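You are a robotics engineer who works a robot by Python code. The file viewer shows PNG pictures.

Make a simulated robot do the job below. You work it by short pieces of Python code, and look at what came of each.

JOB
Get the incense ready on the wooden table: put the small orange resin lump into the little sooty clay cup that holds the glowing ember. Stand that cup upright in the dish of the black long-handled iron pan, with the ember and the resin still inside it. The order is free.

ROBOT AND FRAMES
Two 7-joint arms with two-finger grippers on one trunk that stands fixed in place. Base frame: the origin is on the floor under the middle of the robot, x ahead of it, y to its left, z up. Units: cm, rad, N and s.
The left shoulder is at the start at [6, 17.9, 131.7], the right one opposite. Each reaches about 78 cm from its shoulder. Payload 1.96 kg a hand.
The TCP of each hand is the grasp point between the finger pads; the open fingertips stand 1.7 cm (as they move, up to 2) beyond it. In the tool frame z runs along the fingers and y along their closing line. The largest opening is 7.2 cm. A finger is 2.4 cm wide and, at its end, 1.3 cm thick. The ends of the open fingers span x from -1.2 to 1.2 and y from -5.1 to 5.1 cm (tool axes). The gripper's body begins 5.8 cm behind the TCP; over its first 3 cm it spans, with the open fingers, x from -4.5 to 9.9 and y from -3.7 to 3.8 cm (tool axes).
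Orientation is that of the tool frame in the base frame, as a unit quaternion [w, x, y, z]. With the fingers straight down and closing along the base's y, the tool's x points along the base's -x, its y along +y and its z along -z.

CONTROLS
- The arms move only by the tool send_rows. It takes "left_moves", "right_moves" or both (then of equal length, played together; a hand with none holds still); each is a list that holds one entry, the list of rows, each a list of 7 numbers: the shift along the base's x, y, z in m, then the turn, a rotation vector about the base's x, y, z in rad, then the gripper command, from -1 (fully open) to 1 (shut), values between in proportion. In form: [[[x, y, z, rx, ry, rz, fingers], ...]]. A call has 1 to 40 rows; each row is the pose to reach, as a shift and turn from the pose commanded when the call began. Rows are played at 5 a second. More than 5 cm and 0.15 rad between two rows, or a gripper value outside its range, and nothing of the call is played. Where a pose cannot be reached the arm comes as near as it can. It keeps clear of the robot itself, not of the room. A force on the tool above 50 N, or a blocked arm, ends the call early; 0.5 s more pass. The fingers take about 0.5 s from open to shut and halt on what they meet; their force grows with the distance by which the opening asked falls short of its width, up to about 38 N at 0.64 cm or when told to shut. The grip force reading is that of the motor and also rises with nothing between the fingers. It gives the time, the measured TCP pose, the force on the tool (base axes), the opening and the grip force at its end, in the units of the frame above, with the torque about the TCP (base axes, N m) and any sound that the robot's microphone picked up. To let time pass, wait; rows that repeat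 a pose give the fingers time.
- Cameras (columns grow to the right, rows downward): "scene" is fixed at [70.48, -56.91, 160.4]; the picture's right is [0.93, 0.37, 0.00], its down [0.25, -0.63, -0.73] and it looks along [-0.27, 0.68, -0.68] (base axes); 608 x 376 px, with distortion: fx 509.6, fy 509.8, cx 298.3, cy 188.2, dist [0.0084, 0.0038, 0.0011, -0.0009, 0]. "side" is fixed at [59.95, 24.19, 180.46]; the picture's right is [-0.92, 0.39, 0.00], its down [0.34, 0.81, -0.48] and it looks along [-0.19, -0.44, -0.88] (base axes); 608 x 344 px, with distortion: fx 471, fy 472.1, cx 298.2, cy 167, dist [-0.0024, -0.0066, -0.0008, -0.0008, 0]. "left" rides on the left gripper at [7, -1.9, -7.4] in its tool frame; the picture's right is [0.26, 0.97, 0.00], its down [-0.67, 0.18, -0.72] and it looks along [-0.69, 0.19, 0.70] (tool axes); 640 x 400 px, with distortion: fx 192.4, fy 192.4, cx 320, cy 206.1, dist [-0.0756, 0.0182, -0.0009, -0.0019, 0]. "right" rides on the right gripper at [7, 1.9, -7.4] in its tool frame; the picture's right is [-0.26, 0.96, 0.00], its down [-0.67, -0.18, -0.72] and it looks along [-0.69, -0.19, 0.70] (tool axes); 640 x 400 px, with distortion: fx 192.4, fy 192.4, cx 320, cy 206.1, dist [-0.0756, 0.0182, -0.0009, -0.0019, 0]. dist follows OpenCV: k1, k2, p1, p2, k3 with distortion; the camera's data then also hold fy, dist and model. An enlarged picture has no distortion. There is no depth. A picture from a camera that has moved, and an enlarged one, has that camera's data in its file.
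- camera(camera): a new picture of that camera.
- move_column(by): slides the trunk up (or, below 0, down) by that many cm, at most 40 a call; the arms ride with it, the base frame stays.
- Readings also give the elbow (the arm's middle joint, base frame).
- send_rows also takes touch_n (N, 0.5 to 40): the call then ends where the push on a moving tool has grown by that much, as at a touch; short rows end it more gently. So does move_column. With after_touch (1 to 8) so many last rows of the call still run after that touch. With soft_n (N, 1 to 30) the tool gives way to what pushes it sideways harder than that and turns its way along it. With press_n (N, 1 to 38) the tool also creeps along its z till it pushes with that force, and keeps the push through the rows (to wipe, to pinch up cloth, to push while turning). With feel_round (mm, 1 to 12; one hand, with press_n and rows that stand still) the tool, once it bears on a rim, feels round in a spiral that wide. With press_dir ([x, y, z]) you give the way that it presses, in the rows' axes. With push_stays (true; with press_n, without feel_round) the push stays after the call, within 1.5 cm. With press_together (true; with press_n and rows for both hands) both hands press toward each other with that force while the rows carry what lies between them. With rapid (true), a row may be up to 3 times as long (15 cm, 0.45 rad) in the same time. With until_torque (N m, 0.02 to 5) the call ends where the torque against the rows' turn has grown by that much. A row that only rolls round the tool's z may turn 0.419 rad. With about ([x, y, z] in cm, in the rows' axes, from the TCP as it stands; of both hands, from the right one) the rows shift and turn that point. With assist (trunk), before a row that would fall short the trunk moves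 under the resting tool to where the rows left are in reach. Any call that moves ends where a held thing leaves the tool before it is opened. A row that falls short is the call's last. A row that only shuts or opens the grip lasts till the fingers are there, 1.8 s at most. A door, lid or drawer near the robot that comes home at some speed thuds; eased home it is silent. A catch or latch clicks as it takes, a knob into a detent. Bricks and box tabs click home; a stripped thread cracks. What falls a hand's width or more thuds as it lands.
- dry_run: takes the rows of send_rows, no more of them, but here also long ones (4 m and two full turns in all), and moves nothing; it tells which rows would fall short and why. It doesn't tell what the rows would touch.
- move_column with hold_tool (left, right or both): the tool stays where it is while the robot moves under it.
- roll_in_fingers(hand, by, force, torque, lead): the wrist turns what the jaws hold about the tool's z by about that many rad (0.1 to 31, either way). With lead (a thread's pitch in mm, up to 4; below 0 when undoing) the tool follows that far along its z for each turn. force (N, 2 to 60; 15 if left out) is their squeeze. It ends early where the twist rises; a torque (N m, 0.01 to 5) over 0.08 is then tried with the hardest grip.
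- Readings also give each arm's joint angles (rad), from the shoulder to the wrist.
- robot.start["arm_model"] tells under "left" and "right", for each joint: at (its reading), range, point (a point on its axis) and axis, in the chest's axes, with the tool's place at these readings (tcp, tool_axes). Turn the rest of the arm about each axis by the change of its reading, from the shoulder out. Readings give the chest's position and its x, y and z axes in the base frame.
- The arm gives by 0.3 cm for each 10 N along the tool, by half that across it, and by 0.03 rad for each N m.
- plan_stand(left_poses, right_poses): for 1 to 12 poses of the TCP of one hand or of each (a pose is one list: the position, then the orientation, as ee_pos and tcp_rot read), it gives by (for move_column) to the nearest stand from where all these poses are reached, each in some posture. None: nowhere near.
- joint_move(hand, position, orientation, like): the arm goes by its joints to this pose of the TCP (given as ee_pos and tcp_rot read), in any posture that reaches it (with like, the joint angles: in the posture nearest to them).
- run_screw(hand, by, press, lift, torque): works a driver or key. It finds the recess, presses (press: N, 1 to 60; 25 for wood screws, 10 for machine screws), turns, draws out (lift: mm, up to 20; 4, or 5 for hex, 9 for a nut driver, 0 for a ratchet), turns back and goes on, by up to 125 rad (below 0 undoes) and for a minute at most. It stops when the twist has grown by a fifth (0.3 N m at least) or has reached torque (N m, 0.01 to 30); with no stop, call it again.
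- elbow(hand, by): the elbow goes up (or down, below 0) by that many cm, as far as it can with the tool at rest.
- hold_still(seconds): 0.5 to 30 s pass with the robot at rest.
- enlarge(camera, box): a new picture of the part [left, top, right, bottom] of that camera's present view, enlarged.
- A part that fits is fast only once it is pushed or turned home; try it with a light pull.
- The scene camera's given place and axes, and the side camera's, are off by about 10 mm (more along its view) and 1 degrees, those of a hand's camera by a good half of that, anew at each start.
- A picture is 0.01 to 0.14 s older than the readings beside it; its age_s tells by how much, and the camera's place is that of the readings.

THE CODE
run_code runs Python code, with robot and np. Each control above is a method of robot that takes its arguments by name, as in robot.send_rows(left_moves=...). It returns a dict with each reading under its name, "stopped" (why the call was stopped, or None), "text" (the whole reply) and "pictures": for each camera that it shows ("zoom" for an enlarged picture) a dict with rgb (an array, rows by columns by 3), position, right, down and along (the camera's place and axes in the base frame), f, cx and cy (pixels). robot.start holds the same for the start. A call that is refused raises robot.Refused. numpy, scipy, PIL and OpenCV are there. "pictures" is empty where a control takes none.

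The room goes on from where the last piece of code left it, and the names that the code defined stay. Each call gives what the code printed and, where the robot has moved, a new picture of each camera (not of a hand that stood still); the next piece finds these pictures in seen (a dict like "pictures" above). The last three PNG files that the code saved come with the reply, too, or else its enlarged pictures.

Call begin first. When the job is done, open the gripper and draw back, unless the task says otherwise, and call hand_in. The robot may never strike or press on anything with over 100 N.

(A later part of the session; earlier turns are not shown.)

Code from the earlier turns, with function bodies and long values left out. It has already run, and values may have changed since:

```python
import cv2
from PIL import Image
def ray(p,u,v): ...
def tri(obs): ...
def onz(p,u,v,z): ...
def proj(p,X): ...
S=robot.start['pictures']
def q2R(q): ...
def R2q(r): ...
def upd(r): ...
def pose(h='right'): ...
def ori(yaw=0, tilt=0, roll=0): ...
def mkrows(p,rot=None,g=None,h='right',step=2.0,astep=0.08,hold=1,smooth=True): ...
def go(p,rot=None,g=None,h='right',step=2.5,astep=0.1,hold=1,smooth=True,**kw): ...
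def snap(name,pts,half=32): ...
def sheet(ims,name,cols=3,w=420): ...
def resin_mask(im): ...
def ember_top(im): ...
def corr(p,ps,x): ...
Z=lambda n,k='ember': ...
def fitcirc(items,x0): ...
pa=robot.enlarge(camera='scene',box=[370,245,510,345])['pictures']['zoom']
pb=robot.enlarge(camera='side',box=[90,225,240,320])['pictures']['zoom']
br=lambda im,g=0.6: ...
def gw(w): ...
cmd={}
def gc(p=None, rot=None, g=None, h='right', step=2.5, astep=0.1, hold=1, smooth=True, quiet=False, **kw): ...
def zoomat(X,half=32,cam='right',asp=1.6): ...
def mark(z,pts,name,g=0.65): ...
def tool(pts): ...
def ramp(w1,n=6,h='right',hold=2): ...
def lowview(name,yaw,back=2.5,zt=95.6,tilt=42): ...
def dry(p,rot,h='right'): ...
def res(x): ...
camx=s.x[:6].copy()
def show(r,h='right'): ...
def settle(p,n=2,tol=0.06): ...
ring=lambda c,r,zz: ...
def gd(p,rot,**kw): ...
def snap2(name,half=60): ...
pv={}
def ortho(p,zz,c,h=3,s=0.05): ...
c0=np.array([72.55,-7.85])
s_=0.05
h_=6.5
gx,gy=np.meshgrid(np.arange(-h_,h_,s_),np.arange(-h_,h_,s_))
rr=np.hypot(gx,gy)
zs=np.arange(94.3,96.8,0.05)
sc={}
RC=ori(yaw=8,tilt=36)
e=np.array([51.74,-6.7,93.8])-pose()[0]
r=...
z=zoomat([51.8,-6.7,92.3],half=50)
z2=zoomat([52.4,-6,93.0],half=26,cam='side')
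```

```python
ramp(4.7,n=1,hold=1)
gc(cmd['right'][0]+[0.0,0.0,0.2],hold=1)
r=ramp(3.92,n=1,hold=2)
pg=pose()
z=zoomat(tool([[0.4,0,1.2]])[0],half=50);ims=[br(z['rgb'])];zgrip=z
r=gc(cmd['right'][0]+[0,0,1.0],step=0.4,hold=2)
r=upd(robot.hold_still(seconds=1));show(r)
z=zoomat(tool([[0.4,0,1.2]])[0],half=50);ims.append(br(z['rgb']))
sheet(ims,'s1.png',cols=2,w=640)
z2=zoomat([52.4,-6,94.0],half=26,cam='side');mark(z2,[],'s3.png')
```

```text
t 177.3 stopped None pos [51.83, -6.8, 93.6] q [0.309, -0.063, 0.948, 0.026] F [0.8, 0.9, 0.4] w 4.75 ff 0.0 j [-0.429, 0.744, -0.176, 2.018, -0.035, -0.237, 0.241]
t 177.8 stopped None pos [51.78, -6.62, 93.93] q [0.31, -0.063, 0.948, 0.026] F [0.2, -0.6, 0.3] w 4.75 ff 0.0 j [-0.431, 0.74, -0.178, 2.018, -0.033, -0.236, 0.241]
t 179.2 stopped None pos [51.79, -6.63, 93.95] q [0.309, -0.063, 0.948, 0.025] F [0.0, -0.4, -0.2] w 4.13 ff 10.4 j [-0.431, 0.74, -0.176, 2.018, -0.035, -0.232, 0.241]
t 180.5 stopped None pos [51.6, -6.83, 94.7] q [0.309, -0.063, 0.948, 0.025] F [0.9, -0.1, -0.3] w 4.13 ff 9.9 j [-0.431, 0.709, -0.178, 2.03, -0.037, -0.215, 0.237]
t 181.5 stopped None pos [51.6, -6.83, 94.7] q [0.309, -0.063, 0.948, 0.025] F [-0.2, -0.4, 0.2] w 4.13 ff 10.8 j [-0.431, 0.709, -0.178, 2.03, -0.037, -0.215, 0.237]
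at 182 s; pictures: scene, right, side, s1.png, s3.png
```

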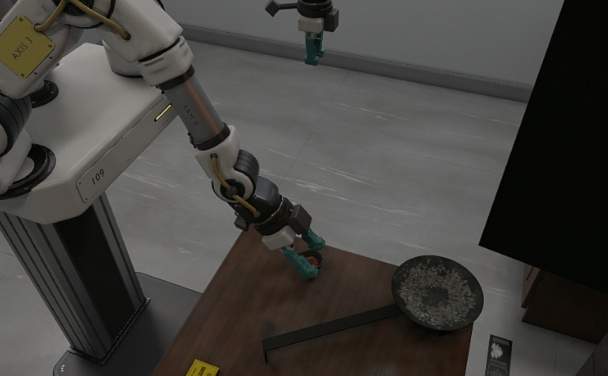

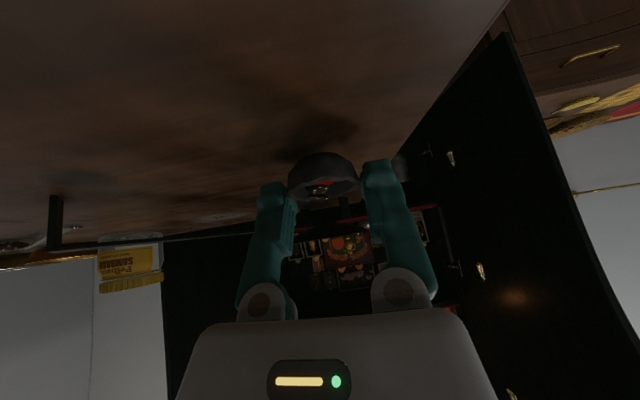

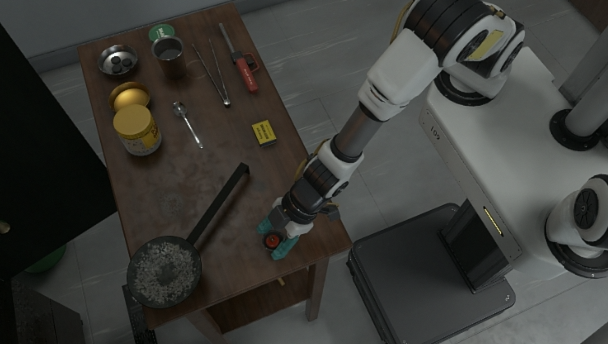

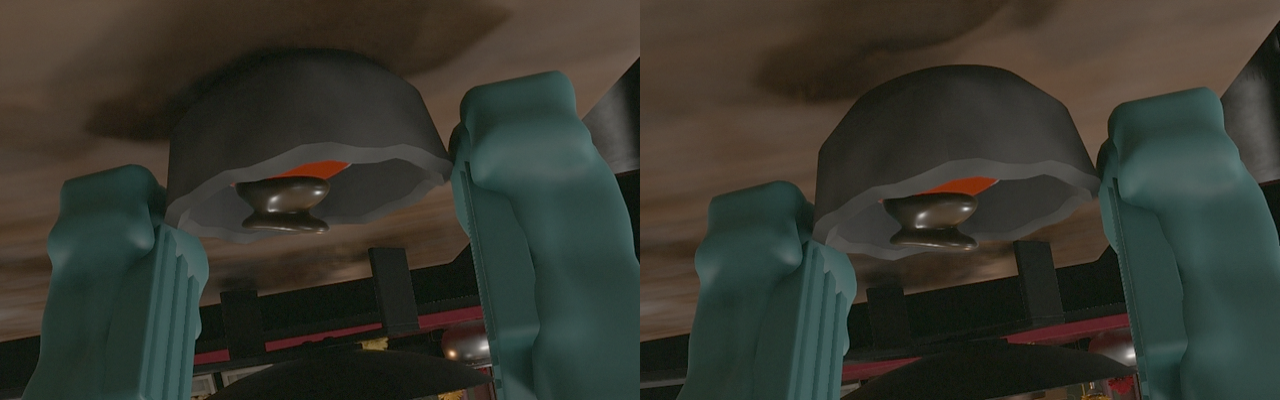

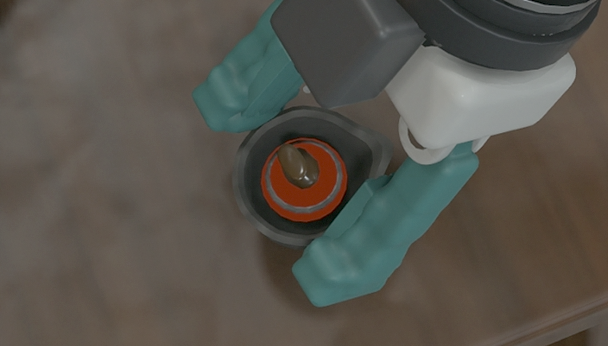

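```python
r=gd([53,-6.8,101.5],RC,step=1.2,hold=0)
if not r['stopped']: r=gd([72.45,-7.85,101.0],RC,step=1.2,hold=2)
z=zoomat(tool([[1.5,0,2.2]])[0],half=80);mark(z,np.vstack([ring([72.55,-7.85],6.78,96.48),[[72.55,-7.85,94.7]]]),'s1.png')
z2=zoomat([73,-7.1,97.5],half=48,cam='side');mark(z2,[],'s2.png');zA=z2
z2=zoomat([73,-7.1,97.5],half=52,cam='scene');mark(z2,[],'s3.png');zB=z2
```

```text
DRY every row is in reach
t 183.8 stopped None pos [53.11, -6.9, 101.67] q [0.309, -0.063, 0.948, 0.026] F [0.7, 1.1, -0.2] w 4.13 ff 10.2 j [-0.393, 0.525, -0.159, 2.016, -0.072, -0.024, 0.22]
DRY every row is in reach
t 189.5 stopped None pos [72.48, -7.9, 100.97] q [0.309, -0.063, 0.948, 0.026] F [-0.6, 0.5, 0.4] w 4.13 ff 10.5 j [-0.119, 1.162, 0.063, 0.85, -0.091, 0.497, 0.058]
at 189 s; pictures: scene, right, side, s1.png, s2.png, s3.png
```

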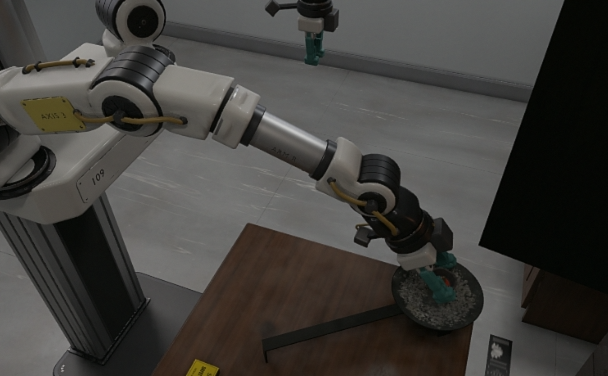

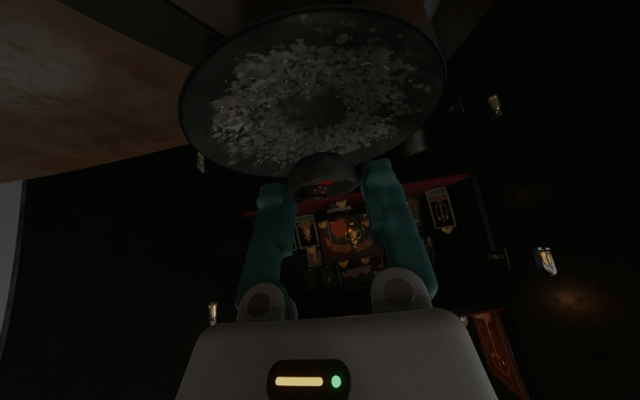

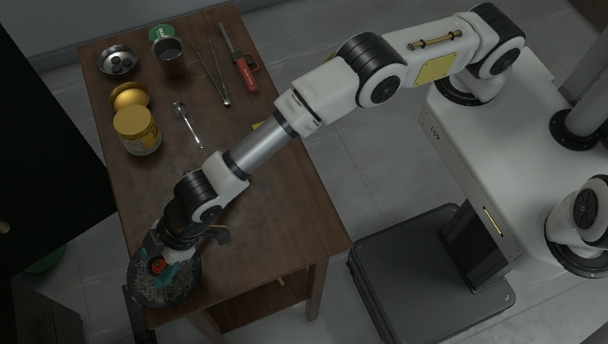

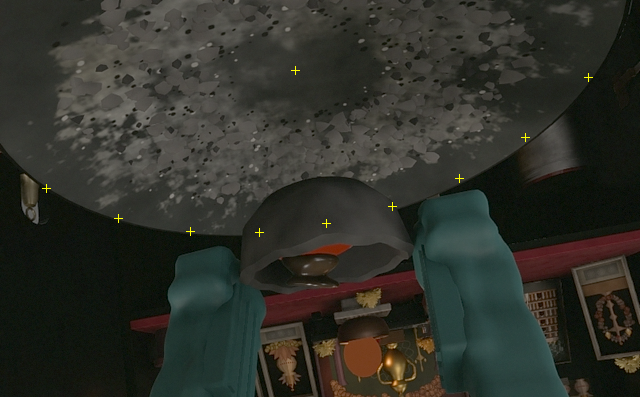

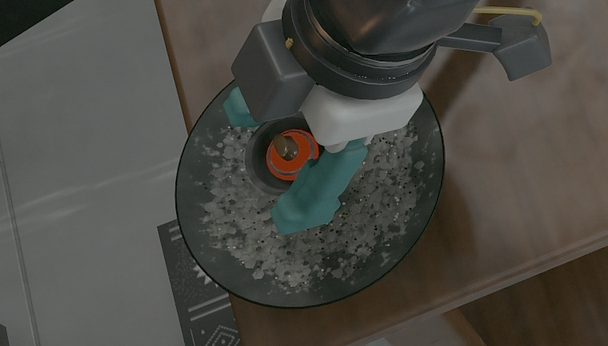

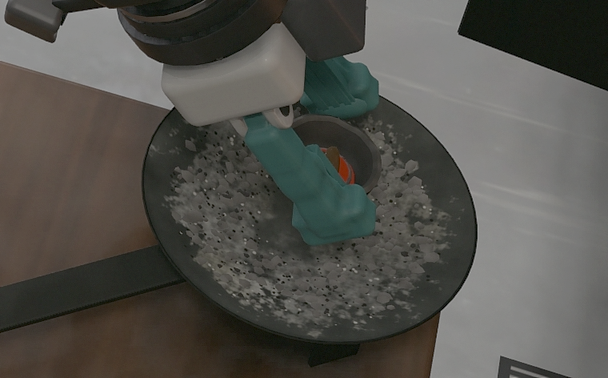

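```python
zz_=corr(robot.enlarge(camera='right',box=[165,0,465,188])['pictures']['zoom'],pose(),camx)
mark(zz_,np.vstack([ring([72.55,-7.85],6.78,96.48),[[72.55,-7.85,94.7]]]),'s1.png',g=0.5)
Image.fromarray(np.hstack([br(ortho(zz_,96.45,[72.55,-7.85],h=8,s=0.025),0.5),br(ortho(zz_,94.7,[72.55,-7.85],h=4,s=0.0125),0.5)])).save('s2.png')
```

```text
at 189 s; pictures: s1.png, s2.png
```

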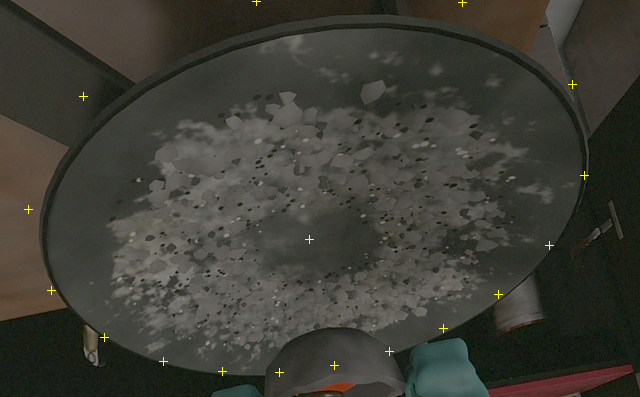

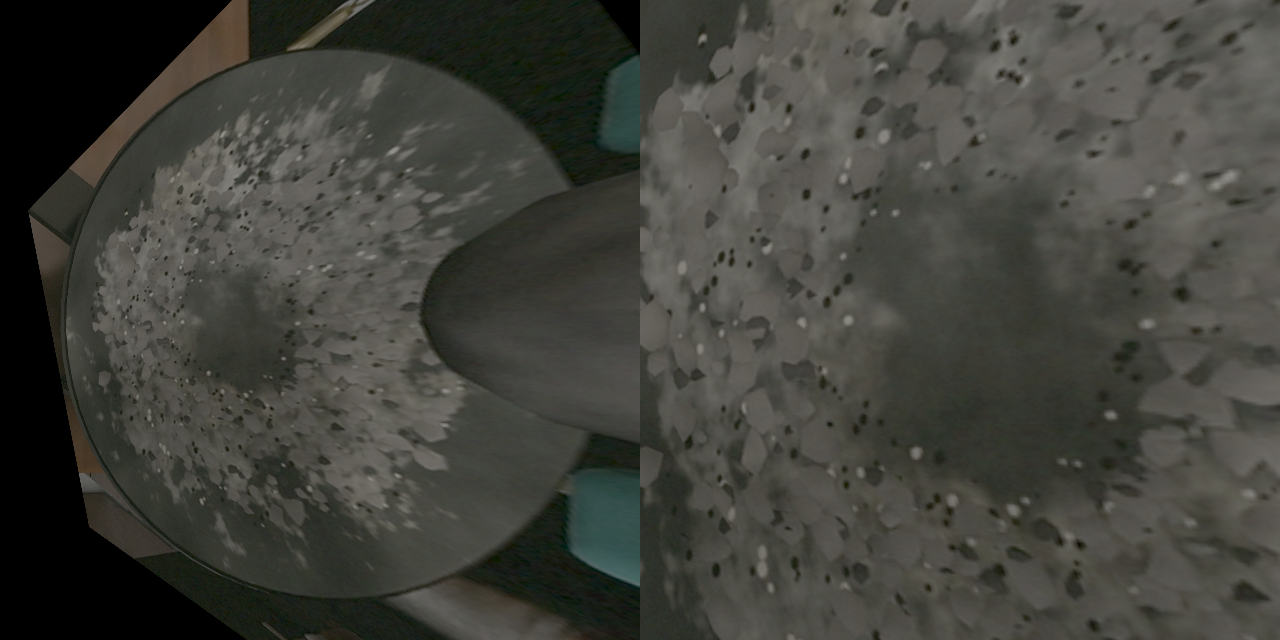

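```python
t=dry([72.8,-7.8,97.2],RC)
e=np.array([72.8,-7.8,98.5])-pose()[0]
r=gc(cmd['right'][0]+e,step=0.6,hold=1,touch_n=2.5)
z=zoomat(tool([[0.8,0,1.6]])[0],half=60);ims=[br(z['rgb'],0.5)]
if not r['stopped']:
    e=np.array([72.8,-7.8,97.3])-pose()[0]
    r=gc(cmd['right'][0]+e,step=0.06,smooth=False,hold=1,touch_n=1.8)
r=upd(robot.hold_still(seconds=0.6));show(r)
z=zoomat(tool([[0.8,0,1.6]])[0],half=60);ims.append(br(z['rgb'],0.5))
sheet(ims,'s1.png',cols=2,w=640)
z2=zoomat([73,-7.1,97.5],half=48,cam='side');mark(z2,[],'s2.png')
z2=zoomat([73,-7.1,97.5],half=52,cam='scene');mark(z2,[],'s3.png')
```

```text
DRY every row is in reach
t 191.4 stopped None pos [72.85, -7.73, 98.4] q [0.309, -0.063, 0.948, 0.026] F [-0.1, -0.1, -0.2] w 4.13 ff 10.1 j [-0.124, 1.234, 0.059, 0.801, -0.093, 0.476, 0.059]
t 194.5 stopped stopped in row 13 (right hand): the force on the tool changed by as much as was asked; the commanded pose now lies on the row's line, as far along as the tool got pos [72.81, -7.82, 97.8] q [0.309, -0.063, 0.948, 0.026] F [1.1, 0.0, 1.0] w 4.13 ff 10.1 j [-0.124, 1.244, 0.059, 0.798, -0.093, 0.468, 0.061]
t 195.1 stopped None pos [72.81, -7.81, 97.8] q [0.309, -0.063, 0.948, 0.026] F [-0.4, -0.8, 0.8] w 4.13 ff 10.2 j [-0.124, 1.244, 0.059, 0.798, -0.093, 0.468, 0.061]
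at 195 s; pictures: scene, right, side, s1.png, s2.png, s3.png
```

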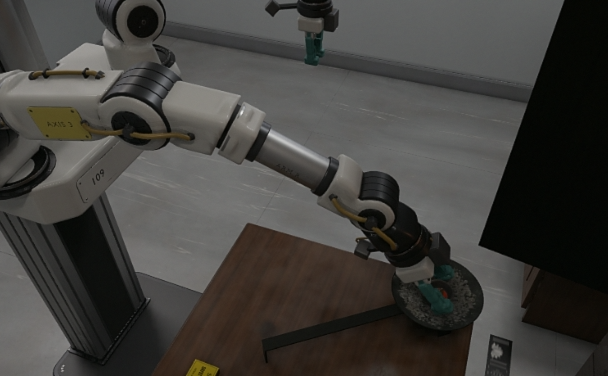

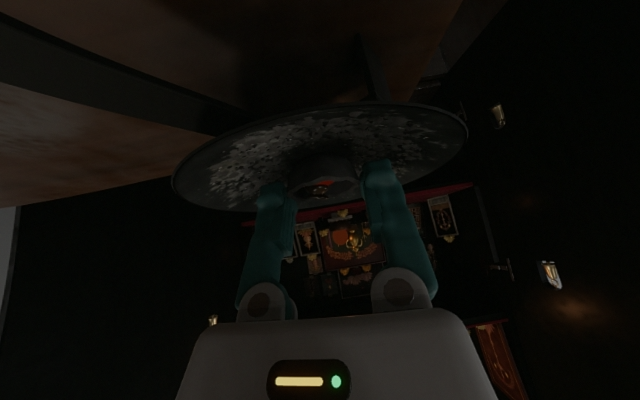

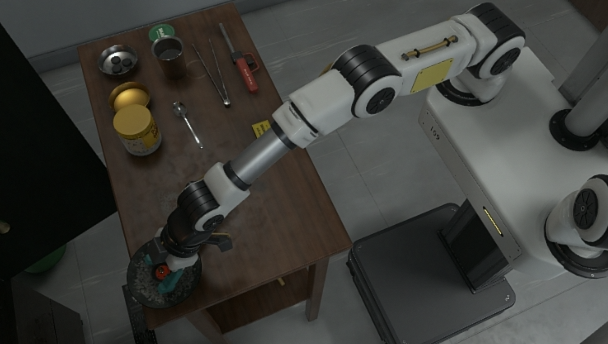

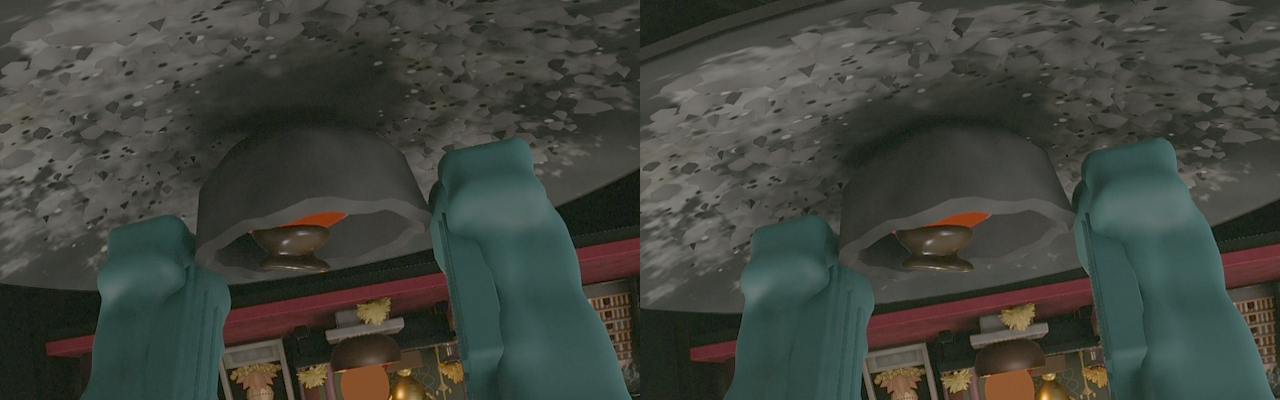

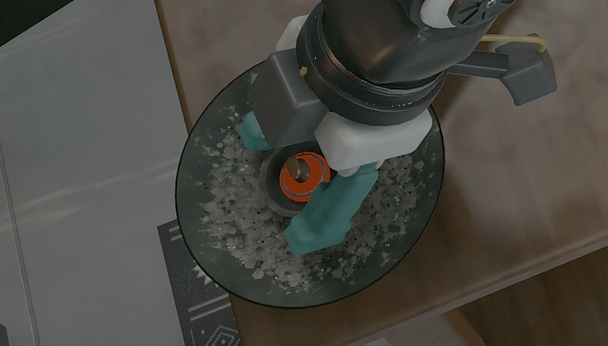

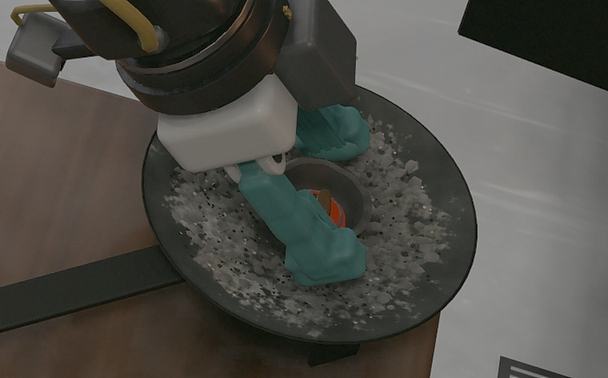

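```python
r=ramp(4.85,n=2,hold=2)
z=zoomat(tool([[0.8,0,1.6]])[0],half=60);ims=[br(z['rgb'],0.5)]
r=gc(cmd['right'][0]+[0,0,1.0],step=0.4,hold=0)
r=ramp(6.0,n=2,hold=0)
r=gc(cmd['right'][0]+[-0.5,0,4.0],step=1.2,hold=1)
z=zoomat([72.8,-7.8,96],half=50);ims.append(br(z['rgb'],0.5))
sheet(ims,'s1.png',cols=2,w=640)
```

```text
t 196.3 stopped None pos [72.82, -7.79, 97.79] q [0.309, -0.063, 0.949, 0.025] F [-0.8, 0.5, -0.7] w 4.83 ff 0.0 j [-0.126, 1.246, 0.058, 0.794, -0.093, 0.471, 0.061]
t 197.5 stopped None pos [72.72, -7.8, 98.88] q [0.309, -0.063, 0.949, 0.025] F [-0.3, -0.5, 0.2] w 4.83 ff 0.0 j [-0.126, 1.218, 0.059, 0.812, -0.091, 0.482, 0.061]
t 198.2 stopped None pos [72.75, -7.83, 98.83] q [0.307, -0.064, 0.949, 0.025] F [-0.1, 0.8, -0.6] w 6.04 ff 0.2 j [-0.124, 1.222, 0.059, 0.803, -0.091, 0.489, 0.061]
t 199.7 stopped None pos [72.26, -7.85, 102.76] q [0.309, -0.063, 0.949, 0.025] F [0.5, 0.5, 0.1] w 6.04 ff 0.0 j [-0.122, 1.108, 0.059, 0.885, -0.089, 0.52, 0.061]
at 200 s; pictures: scene, right, side, s1.png
```

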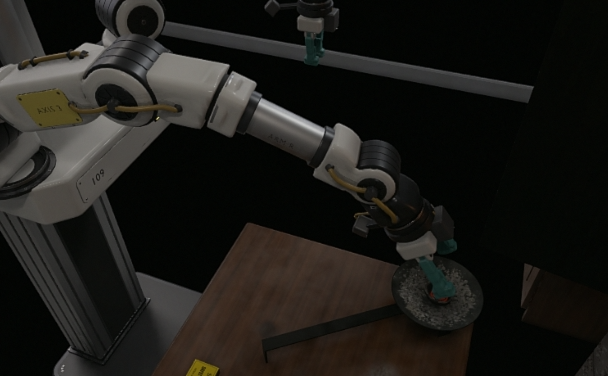

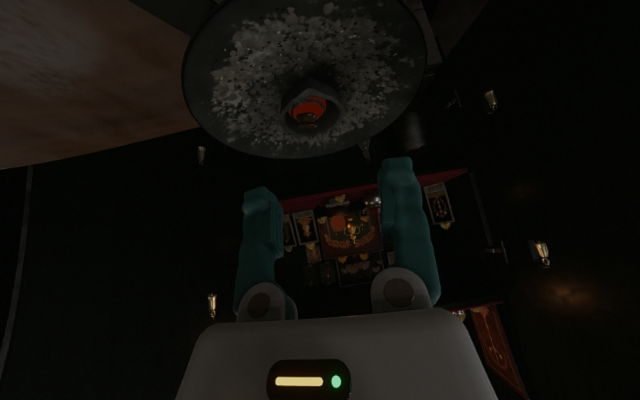

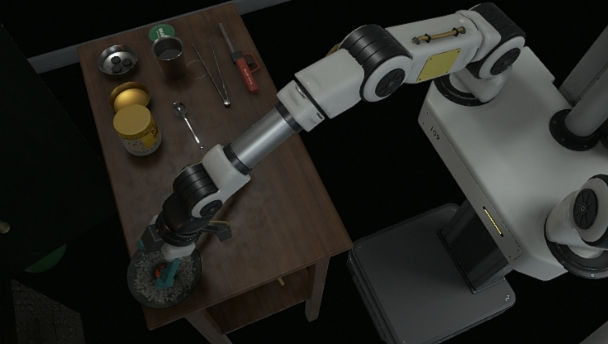

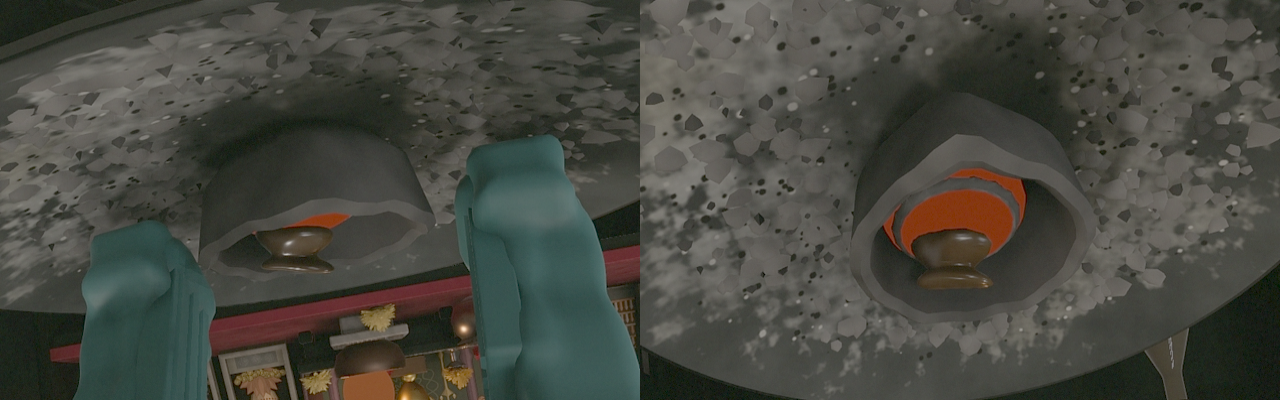

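```python
gd([66,-8.5,109],RC,step=2,hold=0)
gd([44,-24,112],ori(yaw=0,tilt=15),g=-1,hold=1)
gc(g=-1,h='left',hold=2)
r=upd(robot.hold_still(seconds=3));show(r)
n1=robot.camera(camera='scene')['pictures']['scene'];n2=robot.camera(camera='side')['pictures']['side']
Image.fromarray(np.vstack([np.hstack([br(S['scene']['rgb']),br(n1['rgb'])]),np.hstack([br(S['side']['rgb']),br(n2['rgb'])])])).save('s1.png')
qa=robot.enlarge(camera='scene',box=[370,245,510,345])['pictures']['zoom']
qb=robot.enlarge(camera='side',box=[90,225,240,320])['pictures']['zoom']
Image.fromarray(np.vstack([np.hstack([br(pa['rgb']),br(qa['rgb'])]),np.hstack([br(pb['rgb']),br(qb['rgb'])])])).save('s2.png')
```

```text
DRY every row is in reach
t 201.8 stopped None pos [66.01, -8.43, 108.91] q [0.307, -0.065, 0.949, 0.019] F [-0.9, 0.8, 0.2] w 6.04 ff 0.1 j [-0.136, 0.726, 0.038, 1.358, -0.096, 0.429, 0.093]
DRY every row is in reach
t 206.0 stopped None pos [43.92, -23.96, 111.95] q [0.131, -0.002, 0.991, 0.0] F [0.1, 0.2, 0.2] w 7.21 ff 0.0 j [0.216, 0.091, 0.035, 2.094, 0.066, 0.698, -0.23]
t 208.1 stopped None pos [37.81, 33.01, 108.84] q [-0.001, 0.0, 1.0, 0.003] F [-0.6, -0.7, -0.2] w 7.16 ff 0.0 j [1.021, 0.239, 0.63, 2.053, -0.183, 0.902, -0.291]
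t 211.1 stopped None pos [43.92, -23.95, 111.95] q [0.131, -0.002, 0.991, 0.0] F [0.1, -0.1, 0.1] w 7.21 ff 0.0 j [0.216, 0.091, 0.035, 2.094, 0.066, 0.698, -0.23]
at 211 s; pictures: scene, right, left, side, s1.png, s2.png
```

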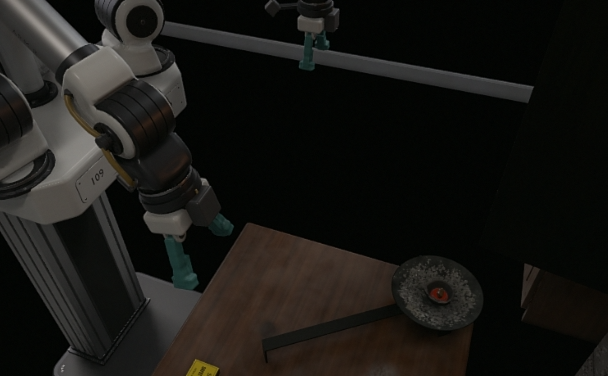

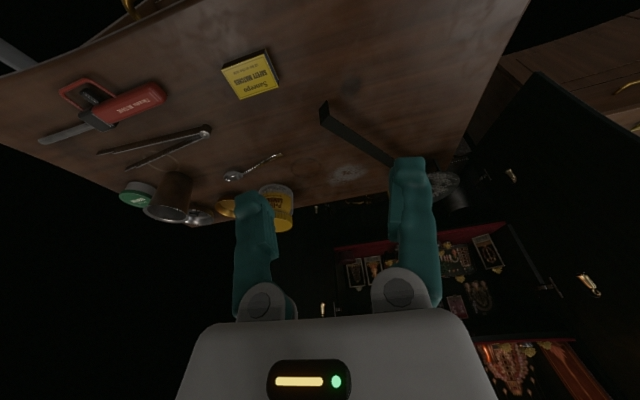

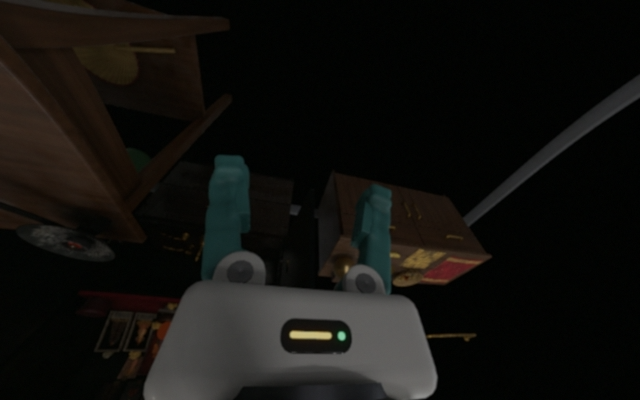

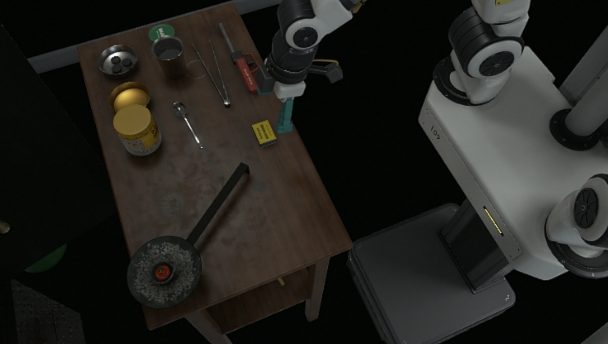

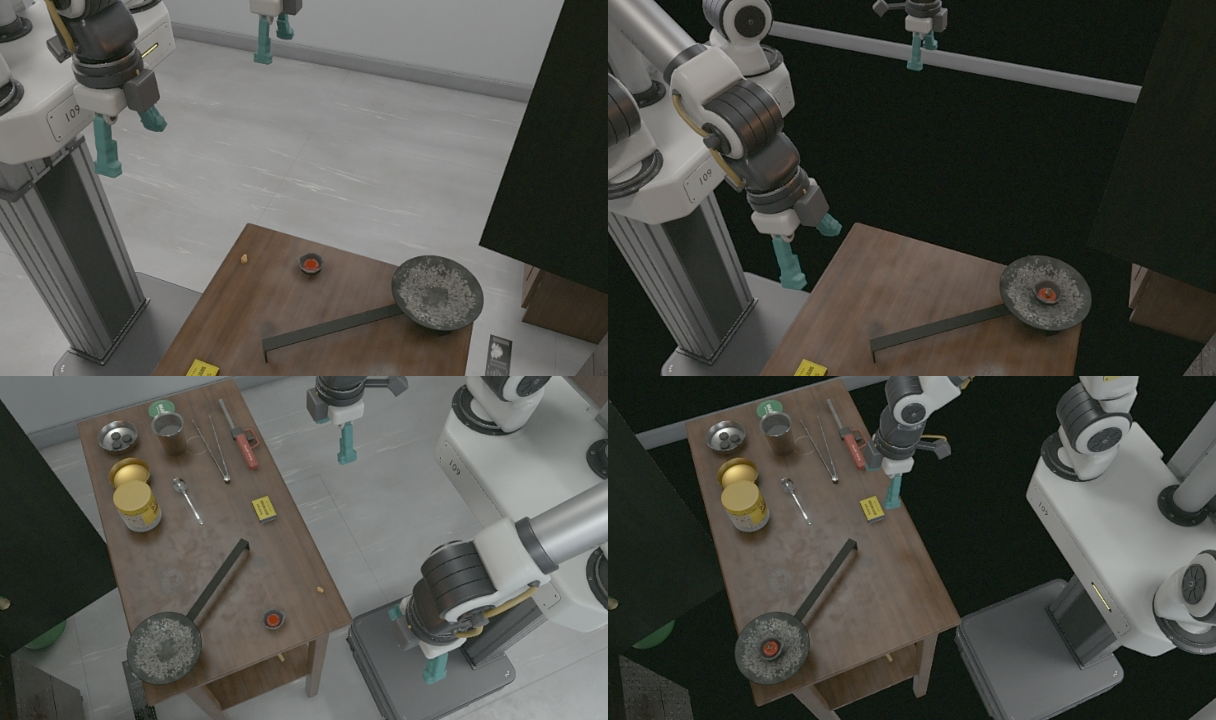

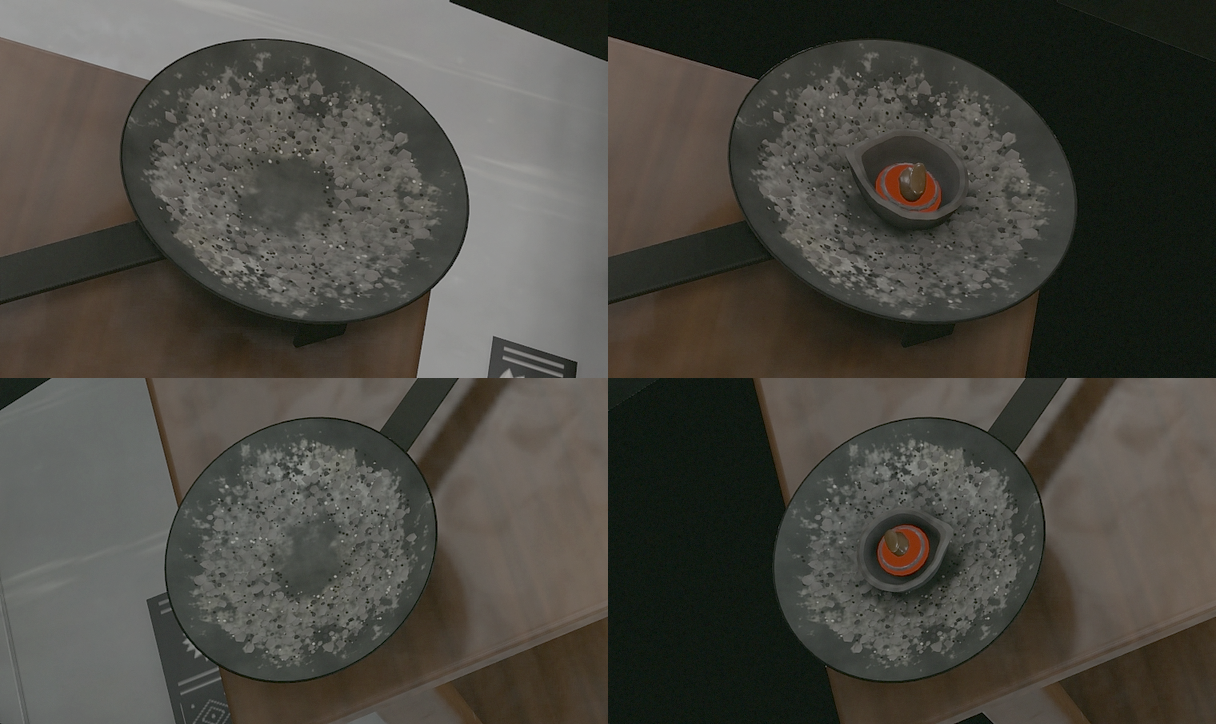

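Request:
hand_in()

```text
Handed in.
```

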